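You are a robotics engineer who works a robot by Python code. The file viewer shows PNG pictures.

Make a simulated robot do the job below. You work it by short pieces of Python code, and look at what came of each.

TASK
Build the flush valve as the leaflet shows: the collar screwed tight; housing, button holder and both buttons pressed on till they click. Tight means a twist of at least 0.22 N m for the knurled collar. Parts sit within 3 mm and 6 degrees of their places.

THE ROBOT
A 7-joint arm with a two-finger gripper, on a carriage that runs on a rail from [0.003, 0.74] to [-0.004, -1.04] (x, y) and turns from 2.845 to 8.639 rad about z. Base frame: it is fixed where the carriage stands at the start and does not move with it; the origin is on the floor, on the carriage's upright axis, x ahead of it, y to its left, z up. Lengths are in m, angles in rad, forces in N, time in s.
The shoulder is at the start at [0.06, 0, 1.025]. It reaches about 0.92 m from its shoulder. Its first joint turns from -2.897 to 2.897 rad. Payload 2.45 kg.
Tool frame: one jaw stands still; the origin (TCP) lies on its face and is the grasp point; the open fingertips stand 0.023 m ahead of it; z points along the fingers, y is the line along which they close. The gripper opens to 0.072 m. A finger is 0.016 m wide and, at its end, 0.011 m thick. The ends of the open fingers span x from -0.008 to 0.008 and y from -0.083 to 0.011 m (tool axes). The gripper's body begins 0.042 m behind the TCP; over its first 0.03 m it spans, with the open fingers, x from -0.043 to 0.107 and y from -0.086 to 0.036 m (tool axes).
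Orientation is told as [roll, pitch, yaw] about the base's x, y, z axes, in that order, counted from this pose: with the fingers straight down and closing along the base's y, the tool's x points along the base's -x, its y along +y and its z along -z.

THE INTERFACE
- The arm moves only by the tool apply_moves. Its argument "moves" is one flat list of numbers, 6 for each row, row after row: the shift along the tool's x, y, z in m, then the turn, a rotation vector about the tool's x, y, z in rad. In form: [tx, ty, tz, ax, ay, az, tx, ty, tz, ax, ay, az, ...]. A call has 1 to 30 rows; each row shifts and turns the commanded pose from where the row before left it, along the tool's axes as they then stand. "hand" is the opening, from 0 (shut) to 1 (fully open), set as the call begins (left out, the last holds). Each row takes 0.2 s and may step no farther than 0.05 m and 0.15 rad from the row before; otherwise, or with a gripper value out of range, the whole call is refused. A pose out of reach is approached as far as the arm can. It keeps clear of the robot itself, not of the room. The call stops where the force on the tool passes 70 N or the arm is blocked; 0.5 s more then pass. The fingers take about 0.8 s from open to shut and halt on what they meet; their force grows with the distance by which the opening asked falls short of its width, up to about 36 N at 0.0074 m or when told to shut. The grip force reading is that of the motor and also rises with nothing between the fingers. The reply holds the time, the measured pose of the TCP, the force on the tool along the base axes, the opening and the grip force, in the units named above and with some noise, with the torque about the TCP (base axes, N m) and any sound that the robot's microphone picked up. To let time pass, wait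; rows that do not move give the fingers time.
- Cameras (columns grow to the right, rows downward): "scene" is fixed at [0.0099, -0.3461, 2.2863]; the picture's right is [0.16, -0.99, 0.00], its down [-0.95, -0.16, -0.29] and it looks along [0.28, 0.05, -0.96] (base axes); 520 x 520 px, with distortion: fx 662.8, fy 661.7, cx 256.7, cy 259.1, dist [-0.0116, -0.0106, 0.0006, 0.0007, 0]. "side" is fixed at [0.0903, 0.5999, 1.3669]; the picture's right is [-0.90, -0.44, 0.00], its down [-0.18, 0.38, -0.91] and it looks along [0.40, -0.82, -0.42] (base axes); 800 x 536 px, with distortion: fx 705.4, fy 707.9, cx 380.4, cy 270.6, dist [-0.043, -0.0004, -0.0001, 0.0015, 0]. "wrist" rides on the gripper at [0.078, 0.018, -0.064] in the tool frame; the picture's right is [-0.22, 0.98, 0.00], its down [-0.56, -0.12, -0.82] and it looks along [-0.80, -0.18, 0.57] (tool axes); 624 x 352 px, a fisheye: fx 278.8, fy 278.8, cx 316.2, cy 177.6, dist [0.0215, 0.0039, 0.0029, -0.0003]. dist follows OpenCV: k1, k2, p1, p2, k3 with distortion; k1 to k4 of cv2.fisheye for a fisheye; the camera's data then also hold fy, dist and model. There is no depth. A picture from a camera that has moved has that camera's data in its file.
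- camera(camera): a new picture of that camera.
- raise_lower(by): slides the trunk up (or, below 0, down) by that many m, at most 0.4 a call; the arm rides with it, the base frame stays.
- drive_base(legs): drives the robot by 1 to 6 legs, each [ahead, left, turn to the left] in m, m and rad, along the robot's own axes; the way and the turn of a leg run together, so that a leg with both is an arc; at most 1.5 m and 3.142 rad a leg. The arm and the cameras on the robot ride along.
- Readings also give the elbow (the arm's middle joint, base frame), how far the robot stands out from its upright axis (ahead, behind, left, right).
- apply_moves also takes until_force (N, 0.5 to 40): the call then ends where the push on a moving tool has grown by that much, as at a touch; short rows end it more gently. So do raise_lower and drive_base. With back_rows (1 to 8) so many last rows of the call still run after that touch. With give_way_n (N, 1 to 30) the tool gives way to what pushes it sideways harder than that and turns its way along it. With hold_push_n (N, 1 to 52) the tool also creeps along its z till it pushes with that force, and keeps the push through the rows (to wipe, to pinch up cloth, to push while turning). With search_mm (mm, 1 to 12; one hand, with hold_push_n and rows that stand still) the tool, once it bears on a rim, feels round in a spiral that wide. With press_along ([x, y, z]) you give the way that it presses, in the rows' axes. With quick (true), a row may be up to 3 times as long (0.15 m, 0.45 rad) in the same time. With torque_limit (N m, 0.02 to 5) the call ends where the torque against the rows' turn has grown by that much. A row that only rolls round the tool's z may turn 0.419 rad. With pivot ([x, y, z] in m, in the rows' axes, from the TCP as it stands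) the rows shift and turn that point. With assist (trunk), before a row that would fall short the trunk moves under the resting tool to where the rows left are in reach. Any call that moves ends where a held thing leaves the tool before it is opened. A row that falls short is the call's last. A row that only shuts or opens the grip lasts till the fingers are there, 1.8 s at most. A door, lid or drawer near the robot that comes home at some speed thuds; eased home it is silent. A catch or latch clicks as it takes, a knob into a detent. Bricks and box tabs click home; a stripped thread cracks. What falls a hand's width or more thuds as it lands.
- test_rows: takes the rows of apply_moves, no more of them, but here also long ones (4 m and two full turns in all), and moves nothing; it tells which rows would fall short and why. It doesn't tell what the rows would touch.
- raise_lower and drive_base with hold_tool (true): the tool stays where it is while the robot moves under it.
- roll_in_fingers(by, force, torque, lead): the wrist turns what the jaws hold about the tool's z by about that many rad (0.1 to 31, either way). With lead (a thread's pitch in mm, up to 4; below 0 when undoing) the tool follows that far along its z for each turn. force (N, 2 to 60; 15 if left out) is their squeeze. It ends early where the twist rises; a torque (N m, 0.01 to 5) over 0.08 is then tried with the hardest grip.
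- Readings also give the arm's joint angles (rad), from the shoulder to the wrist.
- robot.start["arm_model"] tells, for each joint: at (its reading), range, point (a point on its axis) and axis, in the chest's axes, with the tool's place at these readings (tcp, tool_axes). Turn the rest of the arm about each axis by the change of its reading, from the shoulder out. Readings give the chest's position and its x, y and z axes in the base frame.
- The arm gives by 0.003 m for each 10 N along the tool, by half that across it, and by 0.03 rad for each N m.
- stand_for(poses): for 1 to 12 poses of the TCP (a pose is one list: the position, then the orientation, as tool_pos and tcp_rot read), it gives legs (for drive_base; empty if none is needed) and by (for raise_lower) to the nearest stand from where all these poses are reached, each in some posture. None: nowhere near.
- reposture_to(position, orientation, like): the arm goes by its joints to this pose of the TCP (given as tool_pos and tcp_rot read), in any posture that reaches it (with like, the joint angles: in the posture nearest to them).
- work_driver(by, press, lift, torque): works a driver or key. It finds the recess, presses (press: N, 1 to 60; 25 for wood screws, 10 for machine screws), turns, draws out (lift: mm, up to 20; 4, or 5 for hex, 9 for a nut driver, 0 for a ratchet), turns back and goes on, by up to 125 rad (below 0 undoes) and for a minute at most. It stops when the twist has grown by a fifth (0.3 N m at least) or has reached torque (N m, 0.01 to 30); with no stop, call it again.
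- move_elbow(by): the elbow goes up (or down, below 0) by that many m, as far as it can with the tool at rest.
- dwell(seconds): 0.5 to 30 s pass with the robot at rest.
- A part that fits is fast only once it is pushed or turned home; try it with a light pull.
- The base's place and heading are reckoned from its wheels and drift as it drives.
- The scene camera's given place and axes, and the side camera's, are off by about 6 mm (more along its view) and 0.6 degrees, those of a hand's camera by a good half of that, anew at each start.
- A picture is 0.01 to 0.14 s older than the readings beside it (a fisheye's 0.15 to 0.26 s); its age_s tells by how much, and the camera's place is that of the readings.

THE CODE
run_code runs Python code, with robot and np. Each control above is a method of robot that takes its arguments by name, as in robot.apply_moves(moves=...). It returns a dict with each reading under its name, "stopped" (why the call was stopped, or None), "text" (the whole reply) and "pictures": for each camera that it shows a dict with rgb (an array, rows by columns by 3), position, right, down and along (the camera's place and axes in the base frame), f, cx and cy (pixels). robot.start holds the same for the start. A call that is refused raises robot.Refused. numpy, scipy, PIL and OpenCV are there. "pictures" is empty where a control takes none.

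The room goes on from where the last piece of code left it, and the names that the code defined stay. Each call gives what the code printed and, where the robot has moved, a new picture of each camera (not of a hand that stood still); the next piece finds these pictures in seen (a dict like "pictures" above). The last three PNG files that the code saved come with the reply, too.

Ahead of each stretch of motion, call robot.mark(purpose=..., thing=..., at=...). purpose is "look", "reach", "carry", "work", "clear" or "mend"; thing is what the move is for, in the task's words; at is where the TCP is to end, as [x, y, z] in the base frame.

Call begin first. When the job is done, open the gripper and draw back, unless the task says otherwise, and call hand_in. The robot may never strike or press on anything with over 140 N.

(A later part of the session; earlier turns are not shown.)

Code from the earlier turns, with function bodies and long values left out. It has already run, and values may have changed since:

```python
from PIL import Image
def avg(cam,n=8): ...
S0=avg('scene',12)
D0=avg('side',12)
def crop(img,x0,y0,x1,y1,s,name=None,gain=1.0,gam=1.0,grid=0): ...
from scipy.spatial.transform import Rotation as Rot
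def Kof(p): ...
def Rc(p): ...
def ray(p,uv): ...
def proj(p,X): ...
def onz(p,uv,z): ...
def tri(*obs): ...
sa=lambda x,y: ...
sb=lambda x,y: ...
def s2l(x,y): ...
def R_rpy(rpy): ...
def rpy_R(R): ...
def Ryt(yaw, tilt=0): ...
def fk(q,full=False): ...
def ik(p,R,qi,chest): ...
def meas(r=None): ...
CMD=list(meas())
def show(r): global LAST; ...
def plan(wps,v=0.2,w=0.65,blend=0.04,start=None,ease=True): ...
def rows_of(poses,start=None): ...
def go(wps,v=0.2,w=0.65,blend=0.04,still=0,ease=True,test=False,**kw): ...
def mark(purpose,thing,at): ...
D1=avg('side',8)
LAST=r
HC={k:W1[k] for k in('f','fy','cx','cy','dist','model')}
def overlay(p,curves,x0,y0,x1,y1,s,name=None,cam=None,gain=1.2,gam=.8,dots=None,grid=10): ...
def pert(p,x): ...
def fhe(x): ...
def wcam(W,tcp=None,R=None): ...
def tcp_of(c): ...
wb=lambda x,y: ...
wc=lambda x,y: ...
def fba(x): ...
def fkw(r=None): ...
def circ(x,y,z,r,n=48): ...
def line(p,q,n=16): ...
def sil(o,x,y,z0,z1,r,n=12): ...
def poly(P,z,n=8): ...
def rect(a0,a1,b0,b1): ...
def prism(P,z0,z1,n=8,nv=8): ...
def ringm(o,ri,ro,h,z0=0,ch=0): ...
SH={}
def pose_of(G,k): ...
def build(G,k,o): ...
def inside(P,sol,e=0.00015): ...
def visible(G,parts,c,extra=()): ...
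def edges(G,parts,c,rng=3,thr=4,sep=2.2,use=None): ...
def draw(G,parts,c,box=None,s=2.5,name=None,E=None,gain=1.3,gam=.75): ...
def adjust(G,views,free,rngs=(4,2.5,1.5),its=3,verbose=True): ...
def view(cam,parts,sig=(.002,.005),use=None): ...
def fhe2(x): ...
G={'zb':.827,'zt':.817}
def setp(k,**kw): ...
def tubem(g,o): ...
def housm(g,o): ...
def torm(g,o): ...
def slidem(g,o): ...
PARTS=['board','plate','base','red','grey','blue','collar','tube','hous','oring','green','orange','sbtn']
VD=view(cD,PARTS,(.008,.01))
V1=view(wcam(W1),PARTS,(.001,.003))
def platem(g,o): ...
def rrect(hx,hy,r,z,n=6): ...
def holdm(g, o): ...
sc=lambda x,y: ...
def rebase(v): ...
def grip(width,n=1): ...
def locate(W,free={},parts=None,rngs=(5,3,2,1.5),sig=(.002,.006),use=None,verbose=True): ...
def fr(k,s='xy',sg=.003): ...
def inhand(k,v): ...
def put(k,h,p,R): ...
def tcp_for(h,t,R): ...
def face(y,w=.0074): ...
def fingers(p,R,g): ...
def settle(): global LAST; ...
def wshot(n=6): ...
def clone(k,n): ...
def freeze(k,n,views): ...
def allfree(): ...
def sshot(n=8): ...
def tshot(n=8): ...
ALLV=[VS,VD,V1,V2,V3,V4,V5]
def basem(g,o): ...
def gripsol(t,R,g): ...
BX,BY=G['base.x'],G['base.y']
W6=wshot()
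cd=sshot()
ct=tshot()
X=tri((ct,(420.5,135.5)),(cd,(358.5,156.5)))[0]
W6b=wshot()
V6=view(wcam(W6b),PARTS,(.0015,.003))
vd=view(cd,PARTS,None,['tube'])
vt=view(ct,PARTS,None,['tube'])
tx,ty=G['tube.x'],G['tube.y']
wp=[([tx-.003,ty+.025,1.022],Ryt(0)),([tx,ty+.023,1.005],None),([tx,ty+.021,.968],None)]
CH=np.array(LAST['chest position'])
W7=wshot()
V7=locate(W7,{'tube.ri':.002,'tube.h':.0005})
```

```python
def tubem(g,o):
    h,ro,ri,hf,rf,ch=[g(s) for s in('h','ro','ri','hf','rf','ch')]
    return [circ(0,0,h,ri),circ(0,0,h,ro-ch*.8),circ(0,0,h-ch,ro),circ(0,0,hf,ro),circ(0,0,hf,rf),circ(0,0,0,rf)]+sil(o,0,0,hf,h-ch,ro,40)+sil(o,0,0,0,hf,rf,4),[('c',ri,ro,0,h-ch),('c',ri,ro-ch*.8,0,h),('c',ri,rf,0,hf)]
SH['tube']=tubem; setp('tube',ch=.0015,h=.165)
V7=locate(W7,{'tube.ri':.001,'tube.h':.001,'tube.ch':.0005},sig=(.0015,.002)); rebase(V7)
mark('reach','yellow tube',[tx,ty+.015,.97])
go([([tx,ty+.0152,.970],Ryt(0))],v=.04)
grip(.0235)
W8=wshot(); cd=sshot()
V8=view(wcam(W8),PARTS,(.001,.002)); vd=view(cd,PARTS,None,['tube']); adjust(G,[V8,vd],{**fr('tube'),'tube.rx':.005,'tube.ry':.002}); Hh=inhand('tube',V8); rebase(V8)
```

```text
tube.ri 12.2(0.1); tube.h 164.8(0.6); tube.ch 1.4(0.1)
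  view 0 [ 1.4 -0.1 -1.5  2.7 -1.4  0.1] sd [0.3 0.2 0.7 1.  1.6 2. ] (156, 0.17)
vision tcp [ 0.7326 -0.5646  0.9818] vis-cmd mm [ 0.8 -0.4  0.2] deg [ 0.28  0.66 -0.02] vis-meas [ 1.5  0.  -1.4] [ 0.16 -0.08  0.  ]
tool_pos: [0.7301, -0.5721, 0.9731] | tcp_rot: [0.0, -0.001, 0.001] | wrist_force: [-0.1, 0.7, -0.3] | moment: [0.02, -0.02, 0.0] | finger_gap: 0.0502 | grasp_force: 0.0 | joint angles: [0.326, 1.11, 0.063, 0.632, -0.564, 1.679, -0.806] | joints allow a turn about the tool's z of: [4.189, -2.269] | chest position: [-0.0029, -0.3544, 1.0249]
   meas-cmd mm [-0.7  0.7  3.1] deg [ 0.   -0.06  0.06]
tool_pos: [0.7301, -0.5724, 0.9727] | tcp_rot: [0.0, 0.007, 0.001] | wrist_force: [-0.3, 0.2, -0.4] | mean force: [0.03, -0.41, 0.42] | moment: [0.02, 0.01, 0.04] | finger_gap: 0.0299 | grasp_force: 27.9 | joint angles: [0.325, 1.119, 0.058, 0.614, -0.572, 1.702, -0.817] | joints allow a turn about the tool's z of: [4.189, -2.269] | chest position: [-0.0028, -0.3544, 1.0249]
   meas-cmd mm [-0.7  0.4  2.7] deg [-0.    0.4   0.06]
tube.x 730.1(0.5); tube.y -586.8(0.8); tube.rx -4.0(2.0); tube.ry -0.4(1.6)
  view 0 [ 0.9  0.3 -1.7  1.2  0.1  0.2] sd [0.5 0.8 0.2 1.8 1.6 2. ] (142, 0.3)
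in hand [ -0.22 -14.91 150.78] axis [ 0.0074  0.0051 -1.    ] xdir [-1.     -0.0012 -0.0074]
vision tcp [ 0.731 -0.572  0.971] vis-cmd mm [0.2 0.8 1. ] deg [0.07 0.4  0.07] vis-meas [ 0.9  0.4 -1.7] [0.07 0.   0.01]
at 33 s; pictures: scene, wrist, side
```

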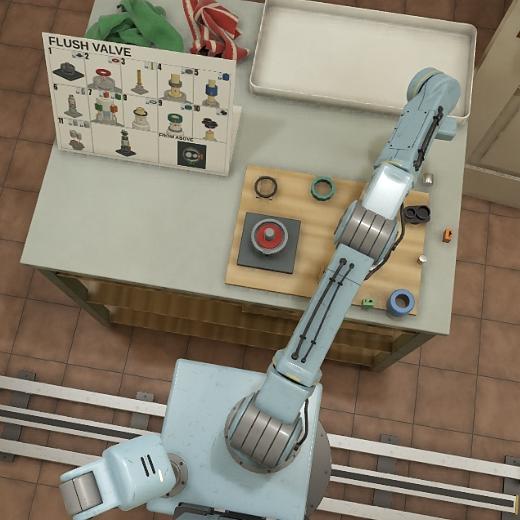

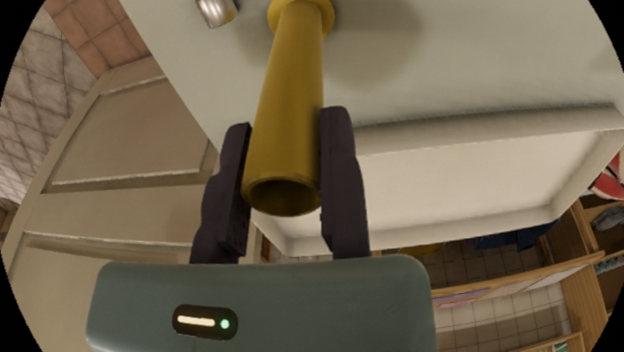

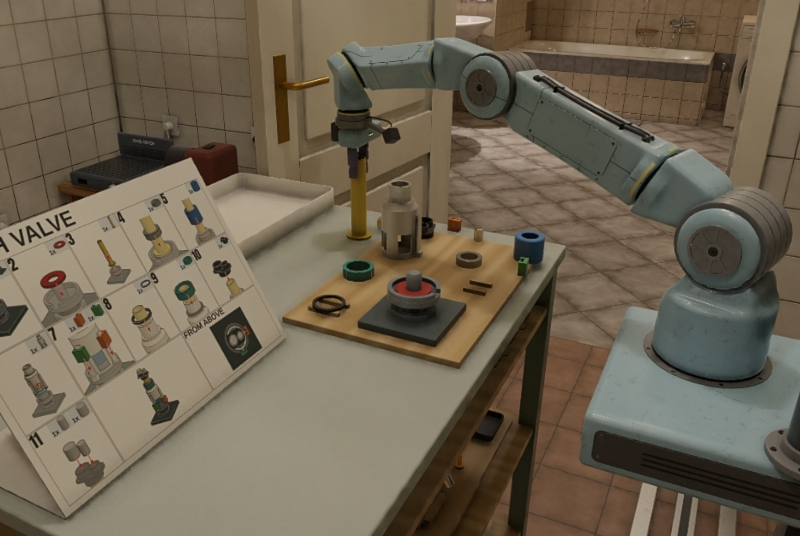

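```python
freeze('tube','tube#1',[V6,V7]); setp('tube#1',x=tx,y=ty,rx=0,ry=0)
def level(h,R):
    a=R@h[1][:,2]; return Rot.align_vectors([[0,0,1.]],[a])[0].as_matrix()@R
Rt=level(Hh,Ryt(0)); T=lambda *p:tcp_for(Hh,p,Rt)
mark('carry','yellow tube',T(BX,BY,.887))
go([(T(.725,-.582,.85),Rt),(T(.695,-.45,.90),None),(T(BX+.06,BY-.04,.937),None),(T(BX,BY,.926),None)],v=.16,blend=.025)
W9=wshot(); cd=sshot(); put('tube',Hh,*meas())
V9=view(wcam(W9),PARTS,(.002,.004)); vd=view(cd,PARTS,None,['tube']); adjust(G,[V9,vd],{**fr('tube','xyz'),'tube.rx':.01,'tube.ry':.01},rngs=(5,3,2,1.5)); H2=inhand('tube',V9); rebase(V9); print(BX,BY)
draw(G,PARTS,V9['c'],(60,0,480,240),3.6,'a.png',V9['E'],gain=1); draw(G,PARTS,cd,(360,140,470,330),7,'b.png',vd['E']);pass
```

```text
tool_pos: [0.4793, -0.2804, 1.078] | tcp_rot: [-0.001, 0.004, 0.0] | wrist_force: [-0.2, -0.5, -0.8] | moment: [0.01, 0.01, 0.01] | finger_gap: 0.0299 | grasp_force: 28.3 | joint angles: [-0.019, 0.257, 0.188, 1.915, -0.37, 1.15, -0.086] | joints allow a turn about the tool's z of: [3.316, -3.491] | chest position: [-0.0006, -0.353, 1.0257]
   meas-cmd mm [0.1 1.7 1.1] deg [-0.35 -0.2   0.  ]
tube.x 479.6(0.3); tube.y -295.4(0.2); tube.z 925.9(0.2); tube.rx -5.2(1.5); tube.ry -4.1(2.1)
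  view 0 [ 0.6 -0.1 -0.8  0.3  1.6  0.4] sd [0.3 0.3 0.2 0.7 0.9 0.6] (756, 0.13)
in hand [ -0.81 -14.99 150.93] axis [ 0.0097  0.0045 -0.9999] xdir [-1.     -0.0016 -0.0097]
vision tcp [ 0.4797 -0.2803  1.0768] vis-cmd mm [ 0.5  1.8 -0.1] deg [-0.33 -0.11  0.02] vis-meas [ 0.6 -0.  -0.9] [0.02 0.09 0.02]
0.4782578935333783 -0.2962578372918965
at 37 s; pictures: scene, wrist, side, a.png, b.png
```

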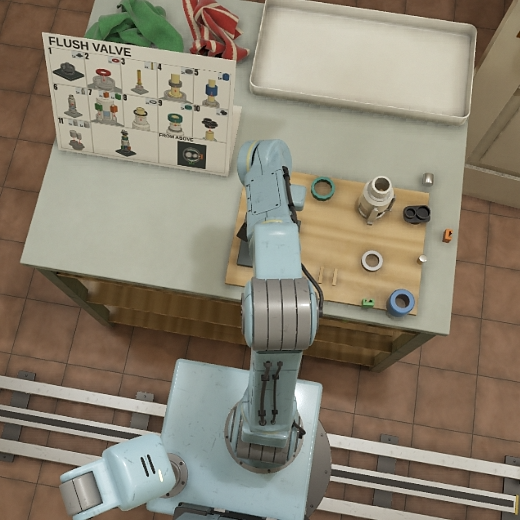

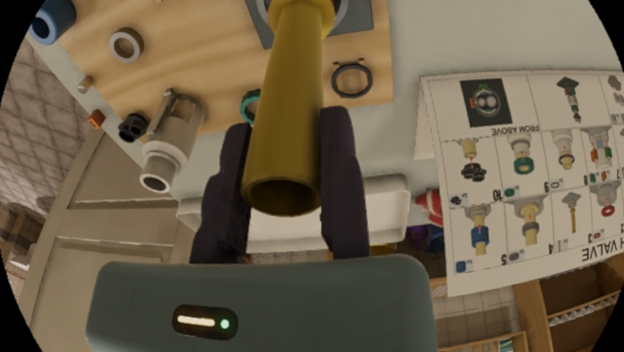

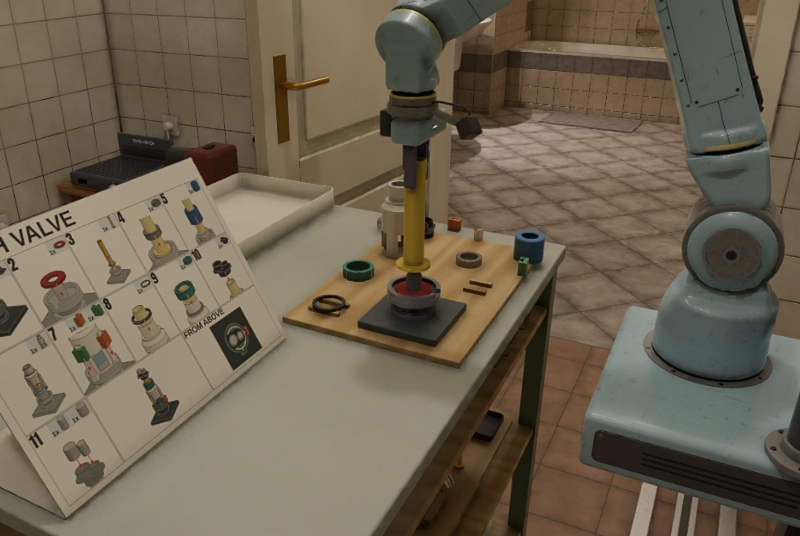

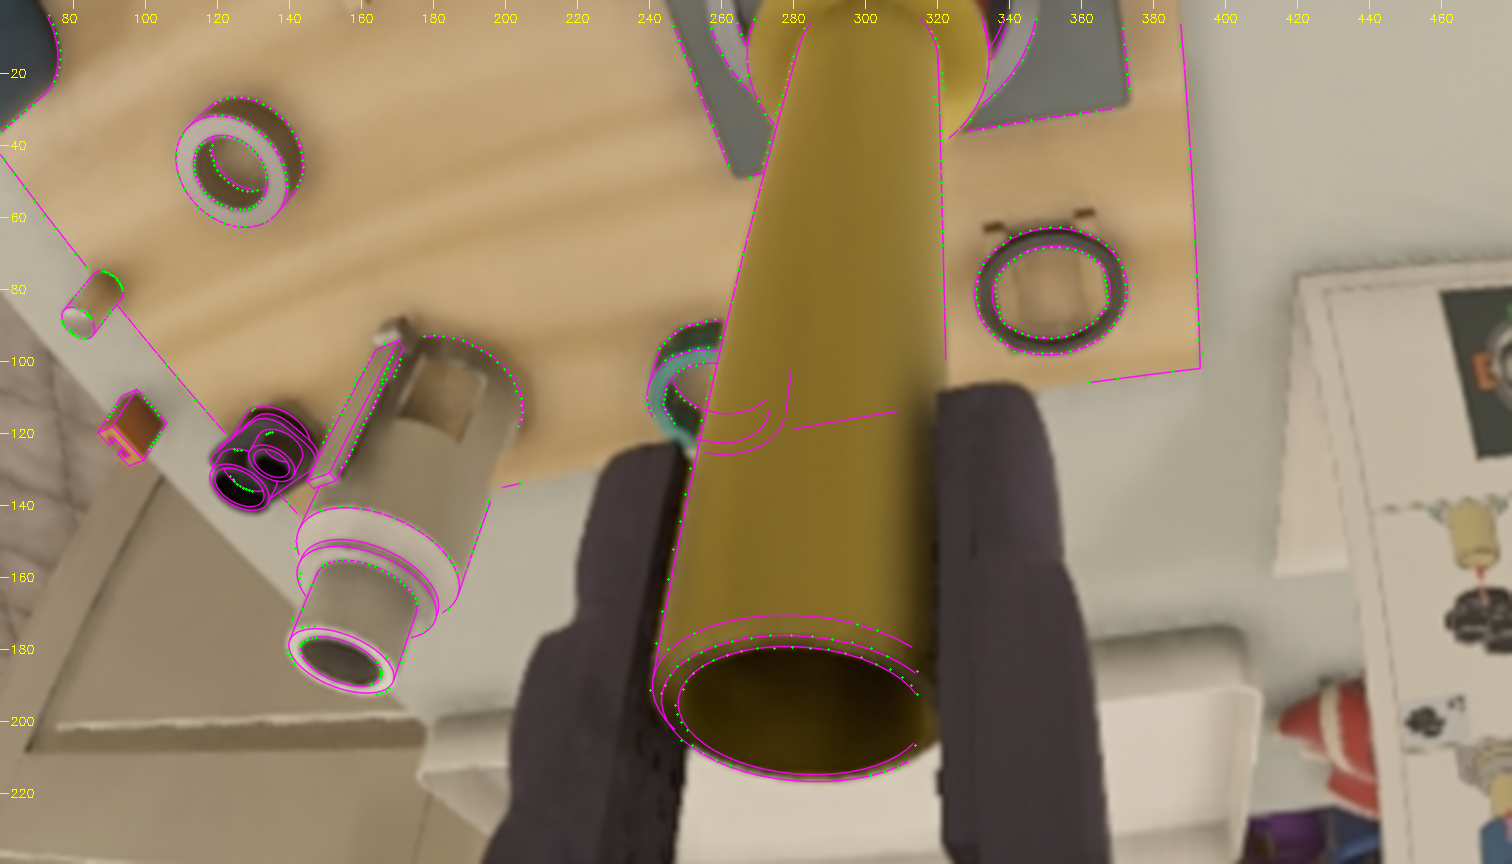

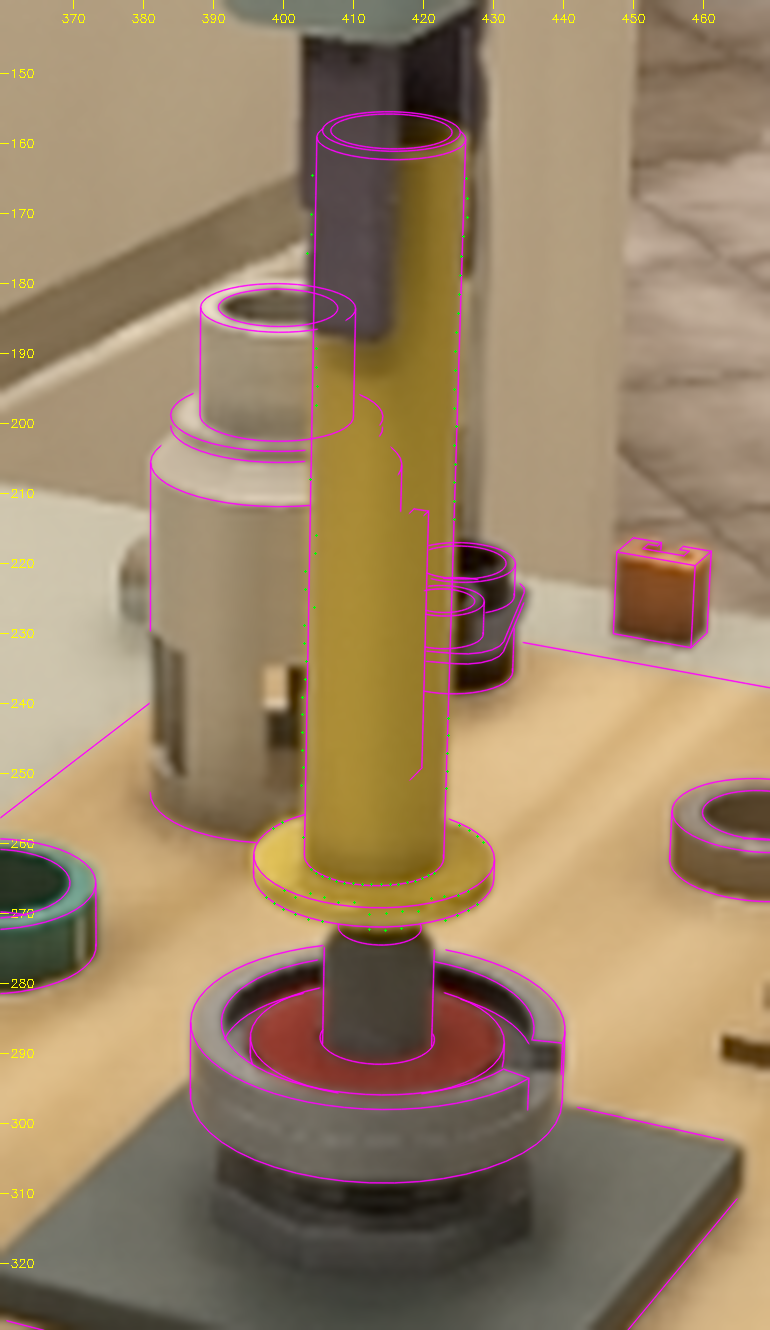

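```python
STEP=np.r_[np.arange(.0005,.01,.0005),np.arange(.01,.42,.002)]
freeze('tube','tube#9',[V9]); ALLV.append(V9)
Hh=H2; Rt=level(Hh,Ryt(0))
mark('carry','yellow tube',T(BX,BY,.8866))
r=go([(T(BX,BY,.917),Rt),(T(BX,BY,.8855),None)],v=.025,blend=.002,until_force=4)
W10=wshot(); print(LAST['mean force']); put('tube',Hh,*meas()); V10=locate(W10,{**fr('tube','xyz'),'tube.rx':.005,'tube.ry':.005}); inhand('tube',V10); print(tcp_of(V10['c'])[0])
```

```text
STOPPED stopped in row 11: the force on the tool changed by as much as was asked; the commanded pose now lies on the row's line, as far along as the tool got
tool_pos: [0.4779, -0.2825, 1.0391] | tcp_rot: [0.007, 0.008, -0.001] | wrist_force: [-0.4, 0.4, 0.6] | moment: [0.0, -0.01, 0.01] | finger_gap: 0.0299 | grasp_force: 27.9 | joint angles: [-0.017, 0.302, 0.183, 1.983, -0.33, 1.014, -0.045] | joints allow a turn about the tool's z of: [5.411, -3.491] | chest position: [-0.0006, -0.353, 1.0257] | stopped in row 11: the force on the tool changed by as much as was asked; the commanded pose now lies on the row's line, as far along as the tool got
   meas-cmd mm [0. 0. 0.] deg [0. 0. 0.]
[0.36, -0.02, 0.27]
tube.x 476.7(0.5); tube.y -296.2(0.3); tube.z 888.6(0.3); tube.rx 3.4(1.6); tube.ry -0.5(2.8)
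  view 0 [ 0.2 -0.6 -0.1  1.7 -1.4  2.9] sd [0.3 0.2 0.3 0.7 1.  0.5] (741, 0.14)
in hand [  0.41 -14.77 150.34] axis [ 0.0072  0.0054 -1.    ] xdir [-1.     -0.0046 -0.0072]
[ 0.4781 -0.2828  1.0391]
at 41 s; pictures: scene, wrist, side
```

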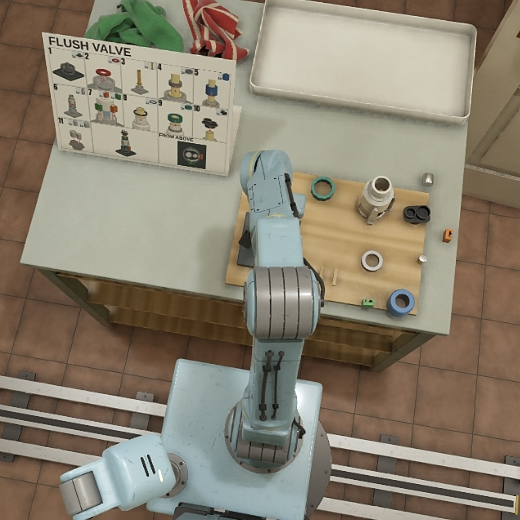

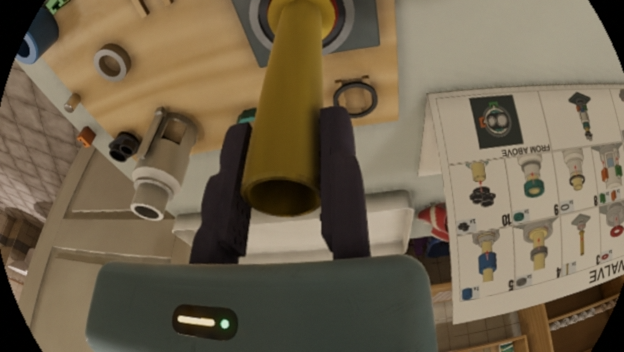

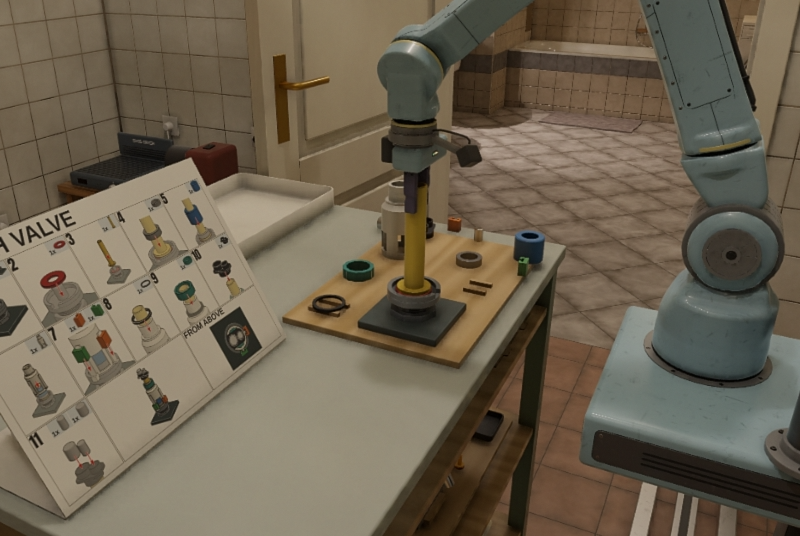

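```python
def boxpts(x0,x1,y0,y1,z0,z1,s=.004):
    ax=[np.linspace(a,b,max(2,int(np.ceil((b-a)/s))+1)) for a,b in((x0,x1),(y0,y1),(z0,z1))]; P=np.stack(np.meshgrid(*ax,indexing='ij'),-1); m=np.ones(P.shape[:3],bool); m[1:-1,1:-1,1:-1]=False; return P[m]
def cylpts(r,z0,z1): return np.concatenate([circ(0,0,z,r,40) for z in np.arange(z0,z1+1e-6,.005)])
def gripper(g):
    cam=boxpts(-.0125,.0125,-.0125,.0125,-.026,0)@Rc(HC)+[.079,.018,-.064]
    return {'fix':np.r_[boxpts(-.008,.008,0,.011,0,.023,.002),boxpts(-.008,.008,0,.015,-.042,0)],'mov':np.r_[boxpts(-.008,.008,-g-.011,-g,0,.023,.002),boxpts(-.008,.008,-g-.018,-g,-.042,0)],'body':boxpts(-.022,.022,-.087,.025,-.078,-.042),
     'motor':boxpts(-.043,-.02,-.045,-.005,-.09,-.048),'flange':np.r_[cylpts(.036,-.113,-.078),cylpts(.047,-.225,-.113)],'cam':np.r_[cam,np.concatenate([line([.03,.007+e,-.09+f],[.08,.018+e,-.075+f],12) for e in(-.007,.007) for f in(-.004,.004)])]}
c=dict(VD['c']); p,R=tcp_of(V1['c']); im1=overlay(D1,[],460,30,610,220,5,cam=c,dots=proj(c,np.concatenate([a[::3] for a in gripper(.072).values()])@R.T+p),gain=1.5)
Image.fromarray(np.hstack([im1,overlay(D1,[],460,30,610,220,5,gain=1.5)])).save('a.png')
def sdf(P,sol):
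    t,R,ss=sol; L=(P-t)@R; best=np.full(len(P),1.)
    for s in ss:
        if s[0] in 'cok':
            rr=np.hypot(L[:,0]-(s[5] if s[0]=='o' else 0),L[:,1]-(s[6] if s[0]=='o' else 0))
            if s[0]=='k': dr=rr-(s[1]+(s[2]-s[1])*np.clip((L[:,2]-s[3])/(s[4]-s[3]),0,1))
            else: dr=np.maximum((s[1] or -1)-rr,rr-s[2])
            d=np.c_[dr,np.maximum(s[3]-L[:,2],L[:,2]-s[4])]
        else: d=np.maximum(np.array(s[1::2])-L,L-np.array(s[2::2]))
        best=np.minimum(best,np.linalg.norm(np.maximum(d,0),axis=1)+np.minimum(d.max(1),0))
    return best
EXTRA={'table':(np.zeros(3),np.eye(3),[('b',.335,1.1,-.73,.3,.7,G['zt'])]),'sticks':(np.zeros(3),np.eye(3),[('b',.40,.445,-.462,-.422,.83,.841)]),'tray':(np.zeros(3),np.eye(3),[('b',.83,1.1,-.73,-.17,.82,.875)]),'leaf':(np.zeros(3),np.eye(3),[('b',.62,.8,-.19,.3,.82,.9),('b',.66,.8,-.19,.3,.82,1.06)])}
def clear(p,R,g,skip=(),parts=None):
    gp=gripper(g); nm=np.concatenate([[k]*len(a) for k,a in gp.items()]); P=np.concatenate(list(gp.values()))@R.T+p; out=[]
    S={k:build(G,k,np.array([0,0,2.]))[1] for k in (parts or PARTS) if k not in skip}; S.update({k:v for k,v in EXTRA.items() if k not in skip})
    for k,s in S.items():
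        d=sdf(P,s); i=d.argmin(); out.append((round(float(d[i])*1e3,1),k,str(nm[i])))
    return sorted(out)[:3]
setp('tube',x=BX,y=BY,z=.888,rx=0,ry=0); setp('red',h=.0048)
CH=np.array(LAST['chest position']); qn=np.array(LAST['joint angles'])
def ikpath(poses,q):
    out=[]
    for p,R in poses:
        q,e=ik(np.array(p),R,q,CH); out.append((q,e))
    return out
for k,zg,zend in(('grey',G['zb']+.0145,.892+.0145),('blue',G['zb']+.036,.906+.036)):
  print(k)
  for yaw in(-120,-90,-60,-45,30,45,60,90,120):
    R=Ryt(yaw,45); off=R@[0,-G[k+'.ro'],.013]; a=np.array([G[k+'.x'],G[k+'.y'],zg])-off; b=np.array([BX,BY,1.065+zg-G['zb']])-off; c=np.array([BX,BY,zend])-off
    Q=ikpath([(a,R),(b,R),(c,R)],qn-[0,0,0,0,0,0,np.radians(yaw)])
    print(yaw,clear(a,R,.064,[k,'board','table','grey'])[0],clear(c,R,.064,[k])[:2],[(q[3:].round(1).tolist(),round(float(e),3)) for q,e in Q])
```

```text
grey
-120 (1.2, 'blue', 'motor') [(1.3, 'tube', 'fix'), (3.5, 'base', 'fix')] [([1.9, 0.7, 0.9, 0.4], 0.0), ([2.1, 0.8, 1.0, 0.9], 0.0), ([2.3, 1.4, 0.8, 0.2], 0.0)]
-90 (3.0, 'blue', 'body') [(1.3, 'tube', 'fix'), (3.5, 'base', 'fix')] [([1.7, 0.2, 1.3, 0.2], 0.0), ([1.9, 0.4, 1.4, 0.6], 0.0), ([2.0, 0.7, 1.1, 0.3], 0.0)]
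-60 (23.8, 'sbtn', 'motor') [(1.3, 'tube', 'fix'), (3.5, 'base', 'fix')] [([1.5, -0.2, 1.6, -0.1], 0.0), ([1.7, 0.0, 1.8, 0.2], 0.0), ([1.8, 0.3, 1.4, 0.1], 0.0)]
-45 (7.4, 'hous', 'flange') [(1.3, 'tube', 'fix'), (3.5, 'base', 'fix')] [([1.5, -0.4, 1.7, -0.2], 0.0), ([1.6, -0.2, 2.0, -0.0], 0.0), ([1.7, 0.1, 1.5, -0.0], 0.0)]
30 (4.7, 'hous', 'flange') [(1.3, 'tube', 'fix'), (3.5, 'base', 'fix')] [([1.7, -0.9, 1.4, -0.8], 0.0), ([1.5, -1.0, 2.3, -1.0], 0.0), ([1.7, -0.7, 1.7, -0.7], 0.0)]
45 (-2.0, 'hous', 'body') [(1.3, 'tube', 'fix'), (3.5, 'base', 'fix')] [([1.9, -1.0, 1.2, -0.8], 0.0), ([1.6, -1.1, 2.1, -1.1], 0.0), ([1.8, -0.8, 1.6, -0.7], 0.0)]
60 (7.6, 'hous', 'body') [(1.3, 'tube', 'fix'), (3.5, 'base', 'fix')] [([2.0, -1.1, 1.1, -0.7], 0.0), ([1.7, -1.1, 2.0, -1.2], 0.0), ([1.9, -0.9, 1.5, -0.8], 0.0)]
90 (20.9, 'sticks', 'motor') [(1.3, 'tube', 'fix'), (3.5, 'base', 'fix')] [([2.2, -1.7, 0.9, -0.5], 0.0), ([1.9, -1.2, 1.6, -1.2], 0.0), ([2.1, -1.2, 1.2, -0.8], 0.0)]
120 (18.8, 'sticks', 'motor') [(1.3, 'tube', 'fix'), (3.5, 'base', 'fix')] [([2.4, -2.5, 1.0, -0.4], 0.0), ([2.2, -1.4, 1.2, -1.3], 0.0), ([2.3, -1.7, 1.0, -0.6], 0.0)]
blue
-120 (29.1, 'green', 'mov') [(8.4, 'tube', 'body'), (24.3, 'base', 'fix')] [([2.0, 0.4, 1.1, 0.3], 0.0), ([2.1, 0.7, 1.0, 0.9], 0.0), ([2.3, 1.3, 0.8, 0.3], 0.0)]
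-90 (48.7, 'green', 'mov') [(8.4, 'tube', 'body'), (24.3, 'base', 'fix')] [([1.8, 0.0, 1.4, 0.1], 0.0), ([1.9, 0.4, 1.5, 0.6], 0.0), ([2.0, 0.7, 1.1, 0.3], 0.0)]
-60 (38.2, 'green', 'fix') [(8.4, 'tube', 'body'), (24.3, 'base', 'fix')] [([1.7, -0.3, 1.6, -0.2], 0.0), ([1.6, -0.0, 1.9, 0.2], 0.0), ([1.8, 0.2, 1.5, 0.1], 0.0)]
-45 (29.6, 'green', 'fix') [(8.4, 'tube', 'body'), (24.3, 'base', 'fix')] [([1.7, -0.4, 1.6, -0.4], 0.0), ([1.6, -0.2, 2.1, -0.0], 0.0), ([1.7, 0.0, 1.6, -0.0], 0.0)]
30 (18.3, 'green', 'fix') [(8.4, 'tube', 'body'), (23.6, 'leaf', 'flange')] [([2.0, -1.0, 1.2, -0.7], 0.0), ([1.5, -1.1, 2.4, -1.1], 0.0), ([1.7, -0.7, 1.8, -0.7], 0.0)]
45 (20.8, 'green', 'fix') [(8.4, 'tube', 'body'), (24.3, 'base', 'fix')] [([2.1, -1.1, 1.0, -0.7], 0.0), ([1.6, -1.1, 2.2, -1.2], 0.0), ([1.8, -0.8, 1.7, -0.8], 0.0)]
60 (27.9, 'green', 'fix') [(8.4, 'tube', 'body'), (24.3, 'base', 'fix')] [([2.3, -1.4, 0.9, -0.5], 0.0), ([1.7, -1.2, 2.1, -1.2], 0.0), ([1.9, -0.9, 1.6, -0.8], 0.0)]
90 (23.0, 'green', 'motor') [(8.4, 'tube', 'body'), (24.3, 'base', 'fix')] [([2.5, -2.2, 1.0, -0.3], 0.0), ([1.9, -1.3, 1.7, -1.3], 0.0), ([2.1, -1.2, 1.3, -0.8], 0.0)]
120 (23.4, 'green', 'motor') [(8.4, 'tube', 'body'), (24.3, 'base', 'fix')] [([2.6, 0.5, -0.8, -2.7], 0.134), ([2.1, 2.7, -2.3, -3.0], 0.001), ([2.3, 2.2, -1.7, -3.0], 0.0)]
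at 41 s; pictures: a.png
```

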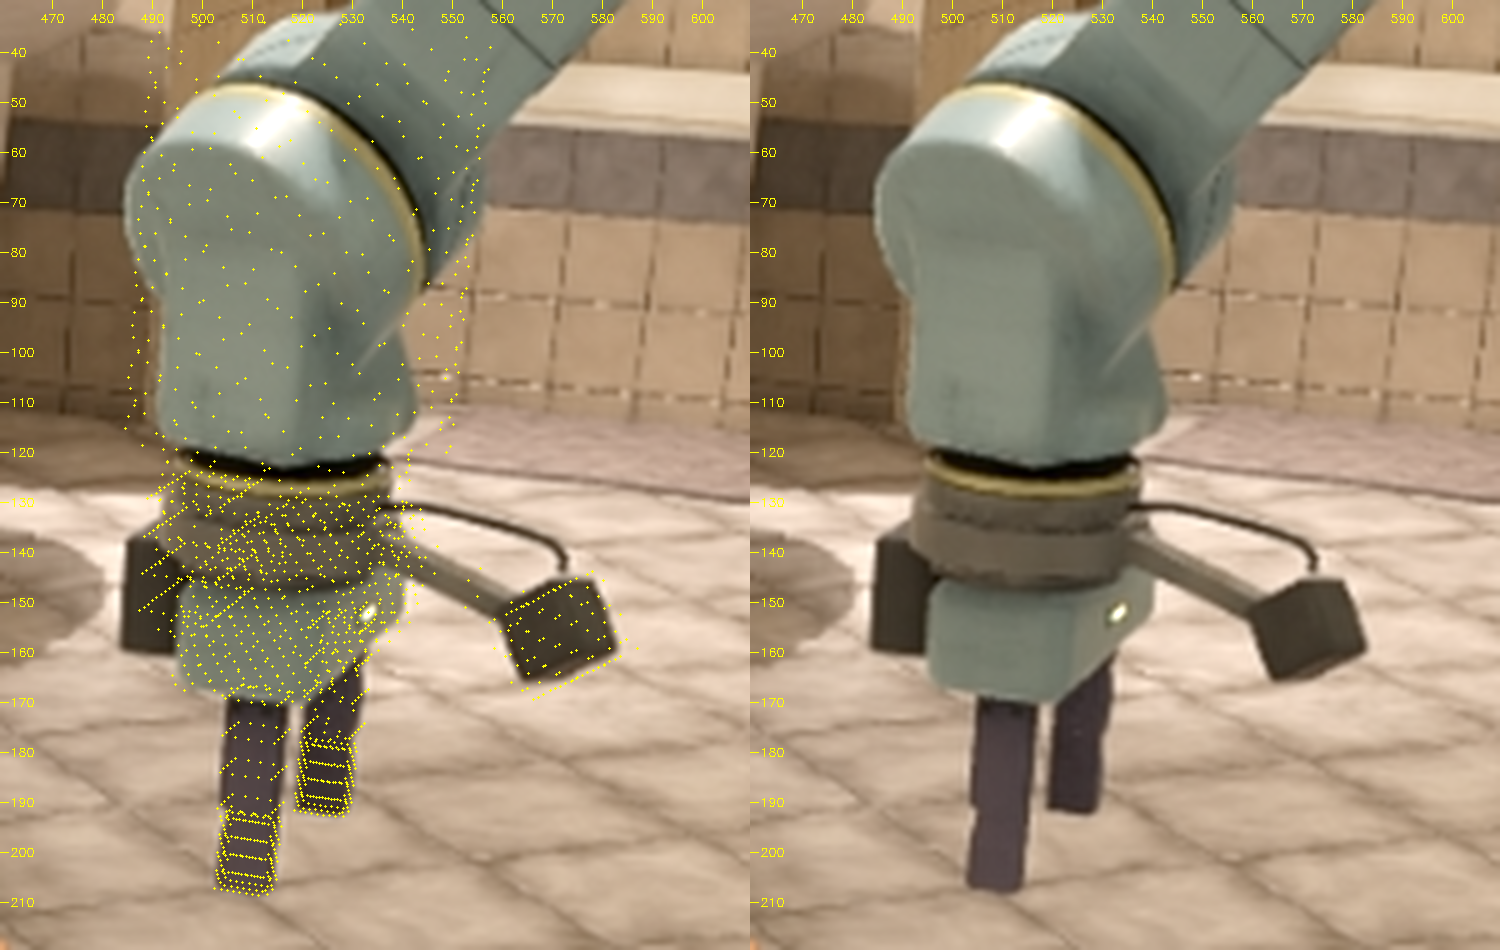

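```python
def gripper(g):
    cam=boxpts(-.0125,.0125,-.0125,.0125,-.026,0)@Rc(HC)+[.079,.018,-.064]
    return {'fix':np.r_[boxpts(-.008,.008,0,.011,0,.023,.002),boxpts(-.008,.008,0,.015,-.042,0)],'mov':np.r_[boxpts(-.008,.008,-g-.011,-g,0,.023,.002),boxpts(-.008,.008,-g-.018,-g,-.042,0)],'body':boxpts(-.022,.022,-.087,.025,-.078,-.042),
     'motor':boxpts(-.043,-.02,-.04,.015,-.08,-.042),'flange':np.r_[cylpts(.036,-.113,-.078),cylpts(.042,-.15,-.113),cylpts(.06,-.23,-.15)],'cam':np.r_[cam,np.concatenate([line([.03,.007+e,-.09+f],[.08,.018+e,-.07+f],12) for e in(-.007,.007) for f in(-.004,.004)])]}
def check(wps,g,skip=(),held=None,**kw):
    best={}
    for i,(p,R) in enumerate(plan(wps,**kw)):
        for d,k,n in clear(p,R,g,skip):
            if k not in best or d<best[k][0]: best[k]=(d,n,i)
    print(sorted(best.items(),key=lambda a:a[1])[:5])
CMD[:]=tcp_of(V10['c'])
Rg=Ryt(-65,45); gx,gy=G['grey.x'],G['grey.y']
def GP(c,R,ro,d,gap=0): return np.array(c)-R@[0,-ro-gap,d]
pre=GP([gx,gy,G['zb']+.0145+.03],Rg,.0238,.013,.005); p0=CMD[0].copy()
wp=[(p0+[0,.003,.005],None),(p0+[0,.003,.07],None),(p0+[.0,-.10,.07],Ryt(-15,10)),(pre+[-.005,0,.12],Ryt(-60,41)),(pre,Rg)]
check(wp,.062,v=.17,blend=.025); go(wp,test=True)
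mark('clear','yellow tube',p0+[0,.003,.07]); grip(.04)
mark('reach','grey ring',pre-[0,0,.03]); go(wp,v=.17,blend=.025,hand=.062/.072)
W11=wshot(); V11=locate(W11,fr('grey')); rebase(V11)
cd=sshot(); ct=tshot(); vd=view(cd,PARTS,None,['tube']); vt=view(ct,PARTS,None,['tube']); adjust(G,[vd,vt],fr('tube','xyz'))
draw(G,PARTS,V11['c'],(0,0,624,280),2.6,'a.png',V11['E']); Image.fromarray(np.hstack([draw(G,PARTS,cd,(370,160,460,330),6),draw(G,PARTS,ct,(225,180,310,282),10,gain=1)])).save('b.png')
```

```text
[('tube', (0.8, 'fix', 0)), ('grey', (18.6, 'fix', 17)), ('board', (31.8, 'fix', 17)), ('hous', (34.9, 'body', 17)), ('blue', (37.4, 'mov', 16))]
17 every row is in reach
tool_pos: [0.4778, -0.2825, 1.0391] | tcp_rot: [0.007, 0.008, -0.001] | wrist_force: [-0.9, -0.8, -0.4] | mean force: [-0.04, 0.08, 0.13] | moment: [0.0, -0.01, 0.05] | finger_gap: 0.0396 | grasp_force: 0.0 | joint angles: [-0.017, 0.302, 0.183, 1.983, -0.33, 1.014, -0.045] | joints allow a turn about the tool's z of: [5.411, -3.491] | chest position: [-0.0006, -0.353, 1.0257]
   meas-cmd mm [-0.3  0.3  0. ] deg [-0.1   0.08 -0.17]
tool_pos: [0.5019, -0.533, 0.8872] | tcp_rot: [-0.002, 0.779, -1.14] | wrist_force: [-0.5, -0.4, 0.6] | moment: [-0.02, -0.01, 0.03] | finger_gap: 0.0616 | grasp_force: 0.1 | joint angles: [0.475, 0.916, -0.089, 1.546, -0.038, 1.684, -0.188] | joints allow a turn about the tool's z of: [4.538, -3.665] | chest position: [-0.0006, -0.353, 1.0257]
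   meas-cmd mm [-2.3 -0.9  1.7] deg [-0.37 -0.08 -0.24]
grey.x 473.6(0.1); grey.y -536.3(0.1)
  view 0 [-1.2  0.3 -1.3 -4.5 -7.3 -1. ] sd [0.1 0.1 0.1 0.7 0.7 0.4] (495, 0.39)
vision tcp [ 0.5013 -0.5333  0.8858] vis-cmd mm [-2.9 -1.3  0.3] deg [-0.63 -0.5  -0.3 ] vis-meas [-0.5 -0.1 -1.3] [-0.26 -0.42 -0.06]
tube.x 478.7(0.3); tube.y -296.4(0.7); tube.z 887.1(0.4)
at 46 s; pictures: scene, wrist, side, a.png, b.png
```

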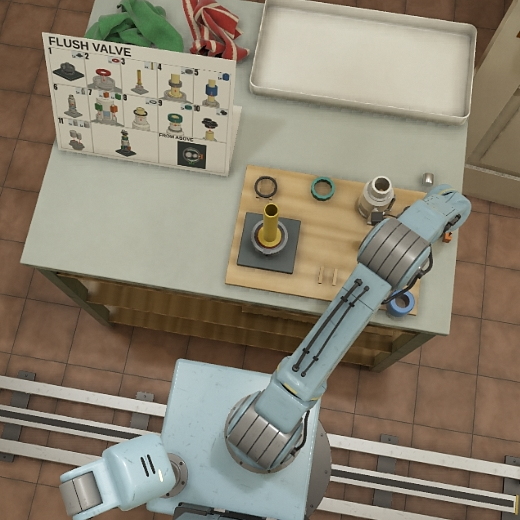

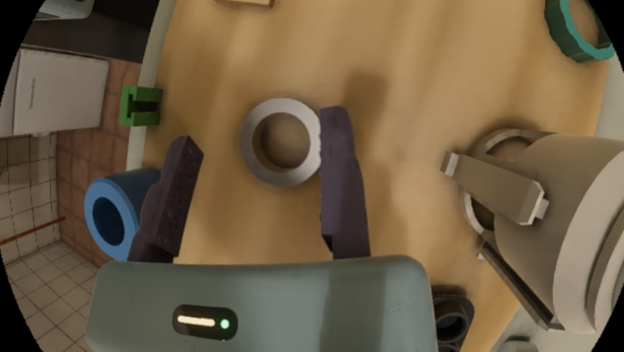

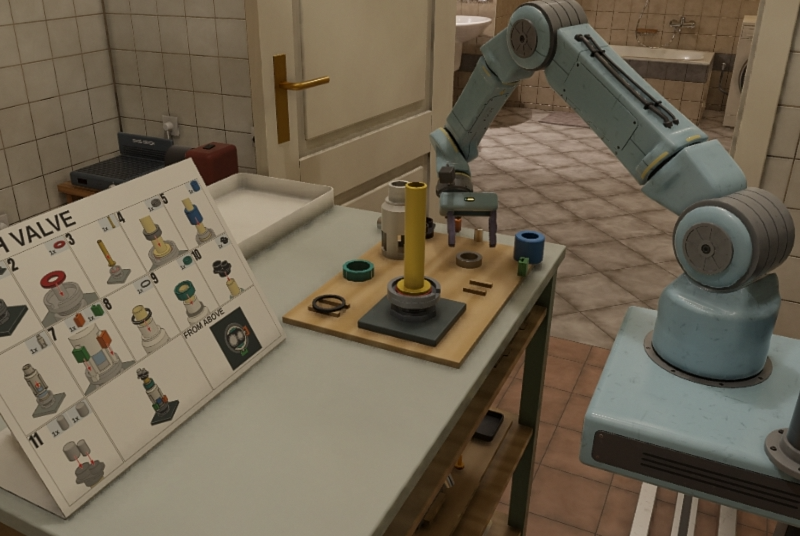

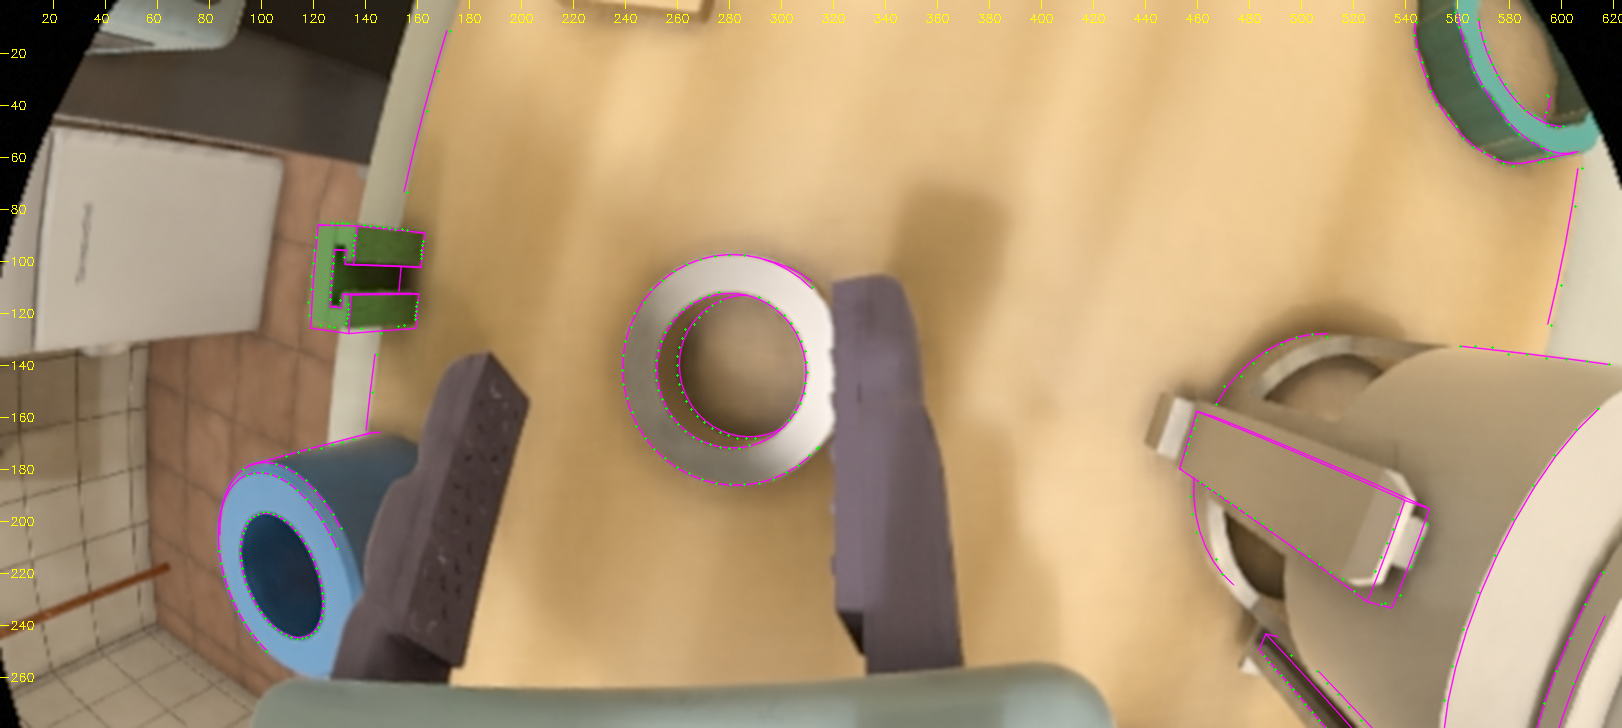

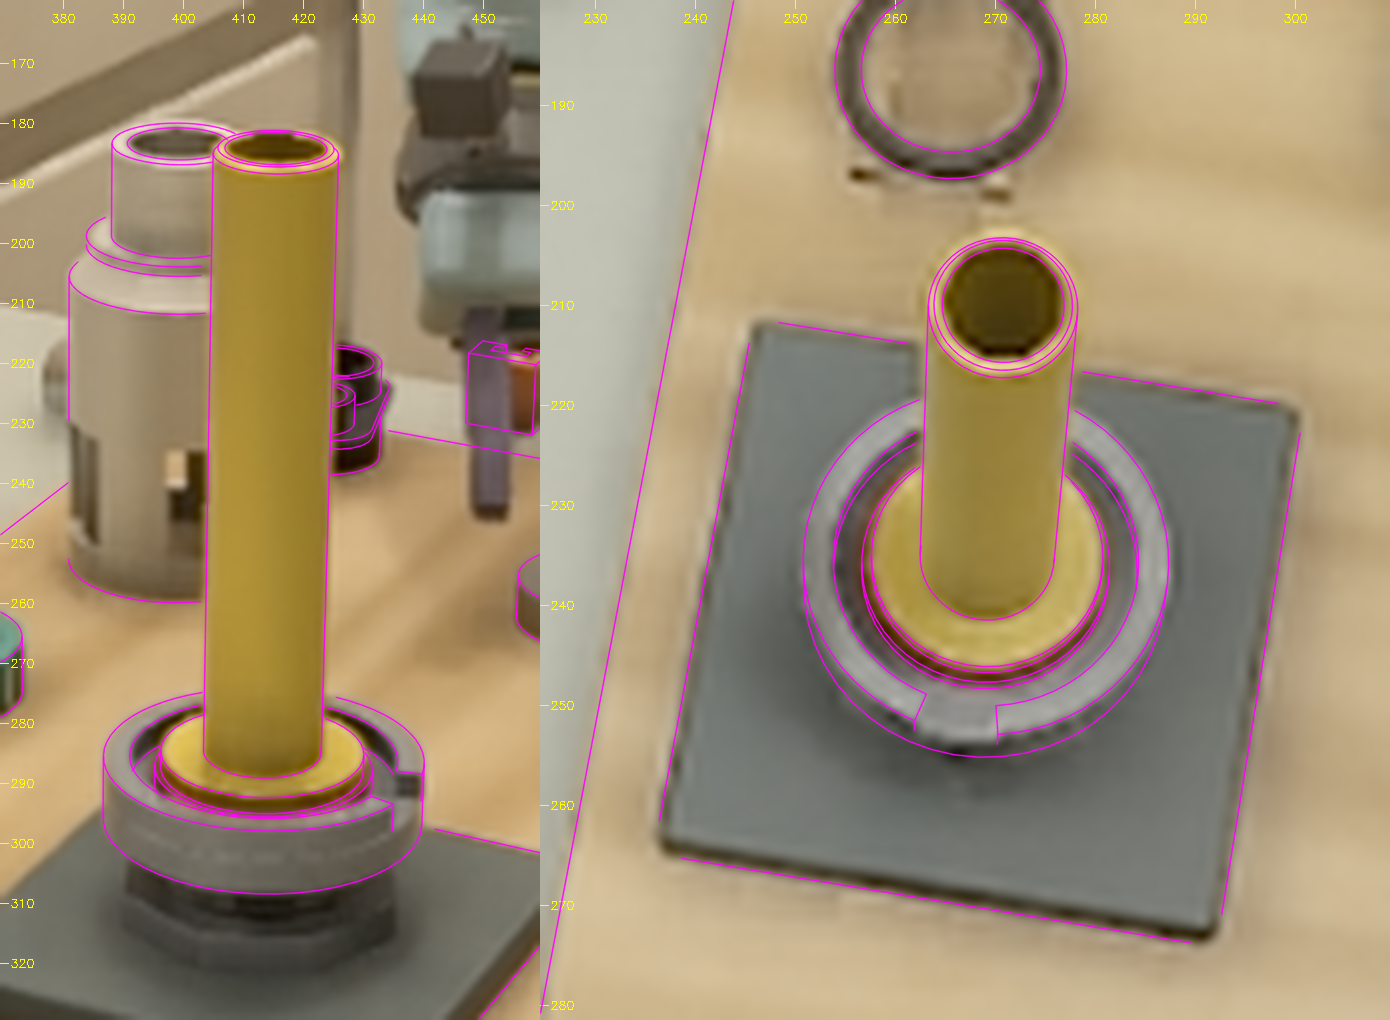

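```python
def housm(g,o):
    ro,h1,rs,h2,rn,ri,h=[g(s) for s in('ro','h1','rs','h2','rn','ri','h')]; xr,wr,hr,tr,ht,cw,ct,xk,wk,hk=[g(s) for s in('xr','wr','hr','tr','ht','cw','ct','xk','wk','hk')]
    c=[circ(0,0,h,ri),circ(0,0,h,rn),circ(0,0,h2,rs),circ(0,0,h2,rn),circ(0,0,h1,ro,96),circ(0,0,0,ro),circ(0,0,h2-.003,rs)]+sil(o,0,0,h2,h,rn)+sil(o,0,0,.047,h1,ro)
    P=rect(-xr,-xr+tr,-wr,wr); Q=rect(-xr+ct,-xr+tr-ct,-wr+cw,wr-cw)
    rail=[line([*p,.012],[*p,hr-ht],24) for p in P]+poly(Q,hr,9)+[line([*p,hr-ht],[*q,hr],5) for p,q in zip(P,Q)]+poly(rect(-xk,-xr,-wk,wk),hk,8)
    c+=rail+[np.c_[-a[:,1],a[:,0],a[:,2]] for a in rail]
    return c,[('c',ro-.003,ro,0,h1),('k',ro,rs-.002,h1-.0005,h2-.003),('c',ri,rs,h2-.003,h2),('c',ri,rn,h2-.002,h),('b',-xr,-xr+tr,-wr,wr,0,hr-ht),('b',-wr,wr,-xr,-xr+tr,.008,hr-ht),('b',-xr+ct,-xr+tr-ct,-wr+cw,wr-cw,.01,hr),('b',-wr+cw,wr-cw,-xr+ct,-xr+tr-ct,.01,hr),('b',-xr+ct,-ro+.001,-.002,.002,0,hr),('b',-.002,.002,-xr+ct,-ro+.001,.008,hr),('b',-xk,-ro+.001,-wk,wk,0,hk),('b',-wk,wk,-xk,-ro+.001,.008,hk)]
SH['hous']=housm; setp('hous',ht=.007,cw=.0015,ct=.001,xk=.045,wk=.006,hk=.011)
freeze('grey','grey#0',ALLV+[V11]); ALLV.append(V11); V11['sig']=(.001,.003); V9['sig']=(.001,.003)
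for v in ALLV: v['parts']=['tube#f' if p=='tube' else p for p in v['parts']]
clone('tube','tube#f')
def allfree(fix=()):
    free={k:(.03 if k.endswith('.a') else .003 if k[-2:] in('.x','.y','.z') else .001) for k in G if k not in('board.t','red.h') and not k.endswith(('.rx','.ry')) and k.rsplit('.',1)[0] not in fix}
    free['tube.ro']=.00005
    return free
def summary(ks):
    for k in ks: print(k,' '.join(f'{a[len(k)+1:]}={G[a]*1e3:.1f}' for a in G if a.startswith(k+'.')))
adjust(G,ALLV,allfree(),rngs=(3,2,1.5),verbose=False); summary(['base','grey','grey#0','blue','green','hous','tube','tube#f','holder','orange']); print(G['zb'],G['zt'])
for v in ALLV: print((v['x']*1e3).round(1),v['rms'])
draw(G,V11['parts'],V11['c'],(430,110,624,345),6,'a.png',V11['E']); Image.fromarray(np.hstack([draw(G,V11['parts'],V11['c'],(110,78,170,135),13),crop(W11['rgbf'],110,78,170,135,13,gain=2,gam=.7)])).save('b.png')
```

```text
base x=478.5 y=-296.2 z=890.5 ro=40.9 ri=34.2 d=7.6 rp=12.0 hp=23.1 rt=8.9 hb=17.5 nw=9.3 a=-3.2
grey x=473.6 y=-536.3 ri=16.0 ro=23.8 h=13.8
grey#0 x=474.1 y=-535.7
blue x=382.9 y=-607.3 ri=15.8 ro=27.5 h=45.2
green t=7.2 w=12.4 h=25.9 ws=7.3 wl=3.5 tl=3.0 tb=7.4 x=373.1 y=-537.4 a=112.3
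hous x=608.1 y=-519.8 a=56.7 ro=32.8 h1=94.5 rs=27.4 h2=107.7 rn=20.4 ri=15.5 h=137.2 xr=40.5 wr=5.3 hr=85.8 tr=5.2 ht=6.9 cw=1.0 ct=1.0 xk=45.3 wk=5.9 hk=10.4
tube x=478.7 y=-296.4 ri=12.0 ro=15.0 rf=25.8 hf=4.5 h=164.5 ch=1.6 rx=0.0 ry=0.0 z=887.1 a=-2.7
tube#f x=478.7 y=-296.4 z=887.1 a=-2.7 rx=0.0 ry=0.0
holder x=601.7 y=-622.1 a=3400.5 r0=19.3 h0=14.5 h1=16.9 h2=27.5 hx=18.4 hy=31.8 rc=12.1 yl=13.2 ys=-17.2 rl=13.7 rs=8.7 w=3.0
orange t=7.1 w=12.1 h=25.9 ws=6.5 wl=3.5 tl=3.0 tb=6.0 x=567.0 y=-703.2 a=-1582.1
0.8322346031634198 0.8204520801492117
[ 4.2 -2.1  2.9  1.4  2.3  1.8] (841, 0.13)
[-1.2 -1.4 -0.4 -0.4 -1.7  1.9] (920, 0.13)
[-0.4  0.2  0.   1.8 -1.8  0.6] (1024, 0.13)
[ 0.6  0.1 -0.7  1.  -4.4 -9.5] (782, 0.14)
[-0.2 -0.   0.4 -0.7 -4.6 -0.1] (592, 0.18)
[ 0.5 -0.1  0.2  1.7 -2.3  0.3] (737, 0.15)
[-1.7  0.3 -0.3  1.  -0.9  1.2] (660, 0.13)
[ 0.1 -0.5 -0.1  2.1  0.3  0.6] (793, 0.14)
[ 0.1  0.3 -1.4 -1.6 -0.9 -1.7] (582, 0.22)
at 46 s; pictures: a.png, b.png
```

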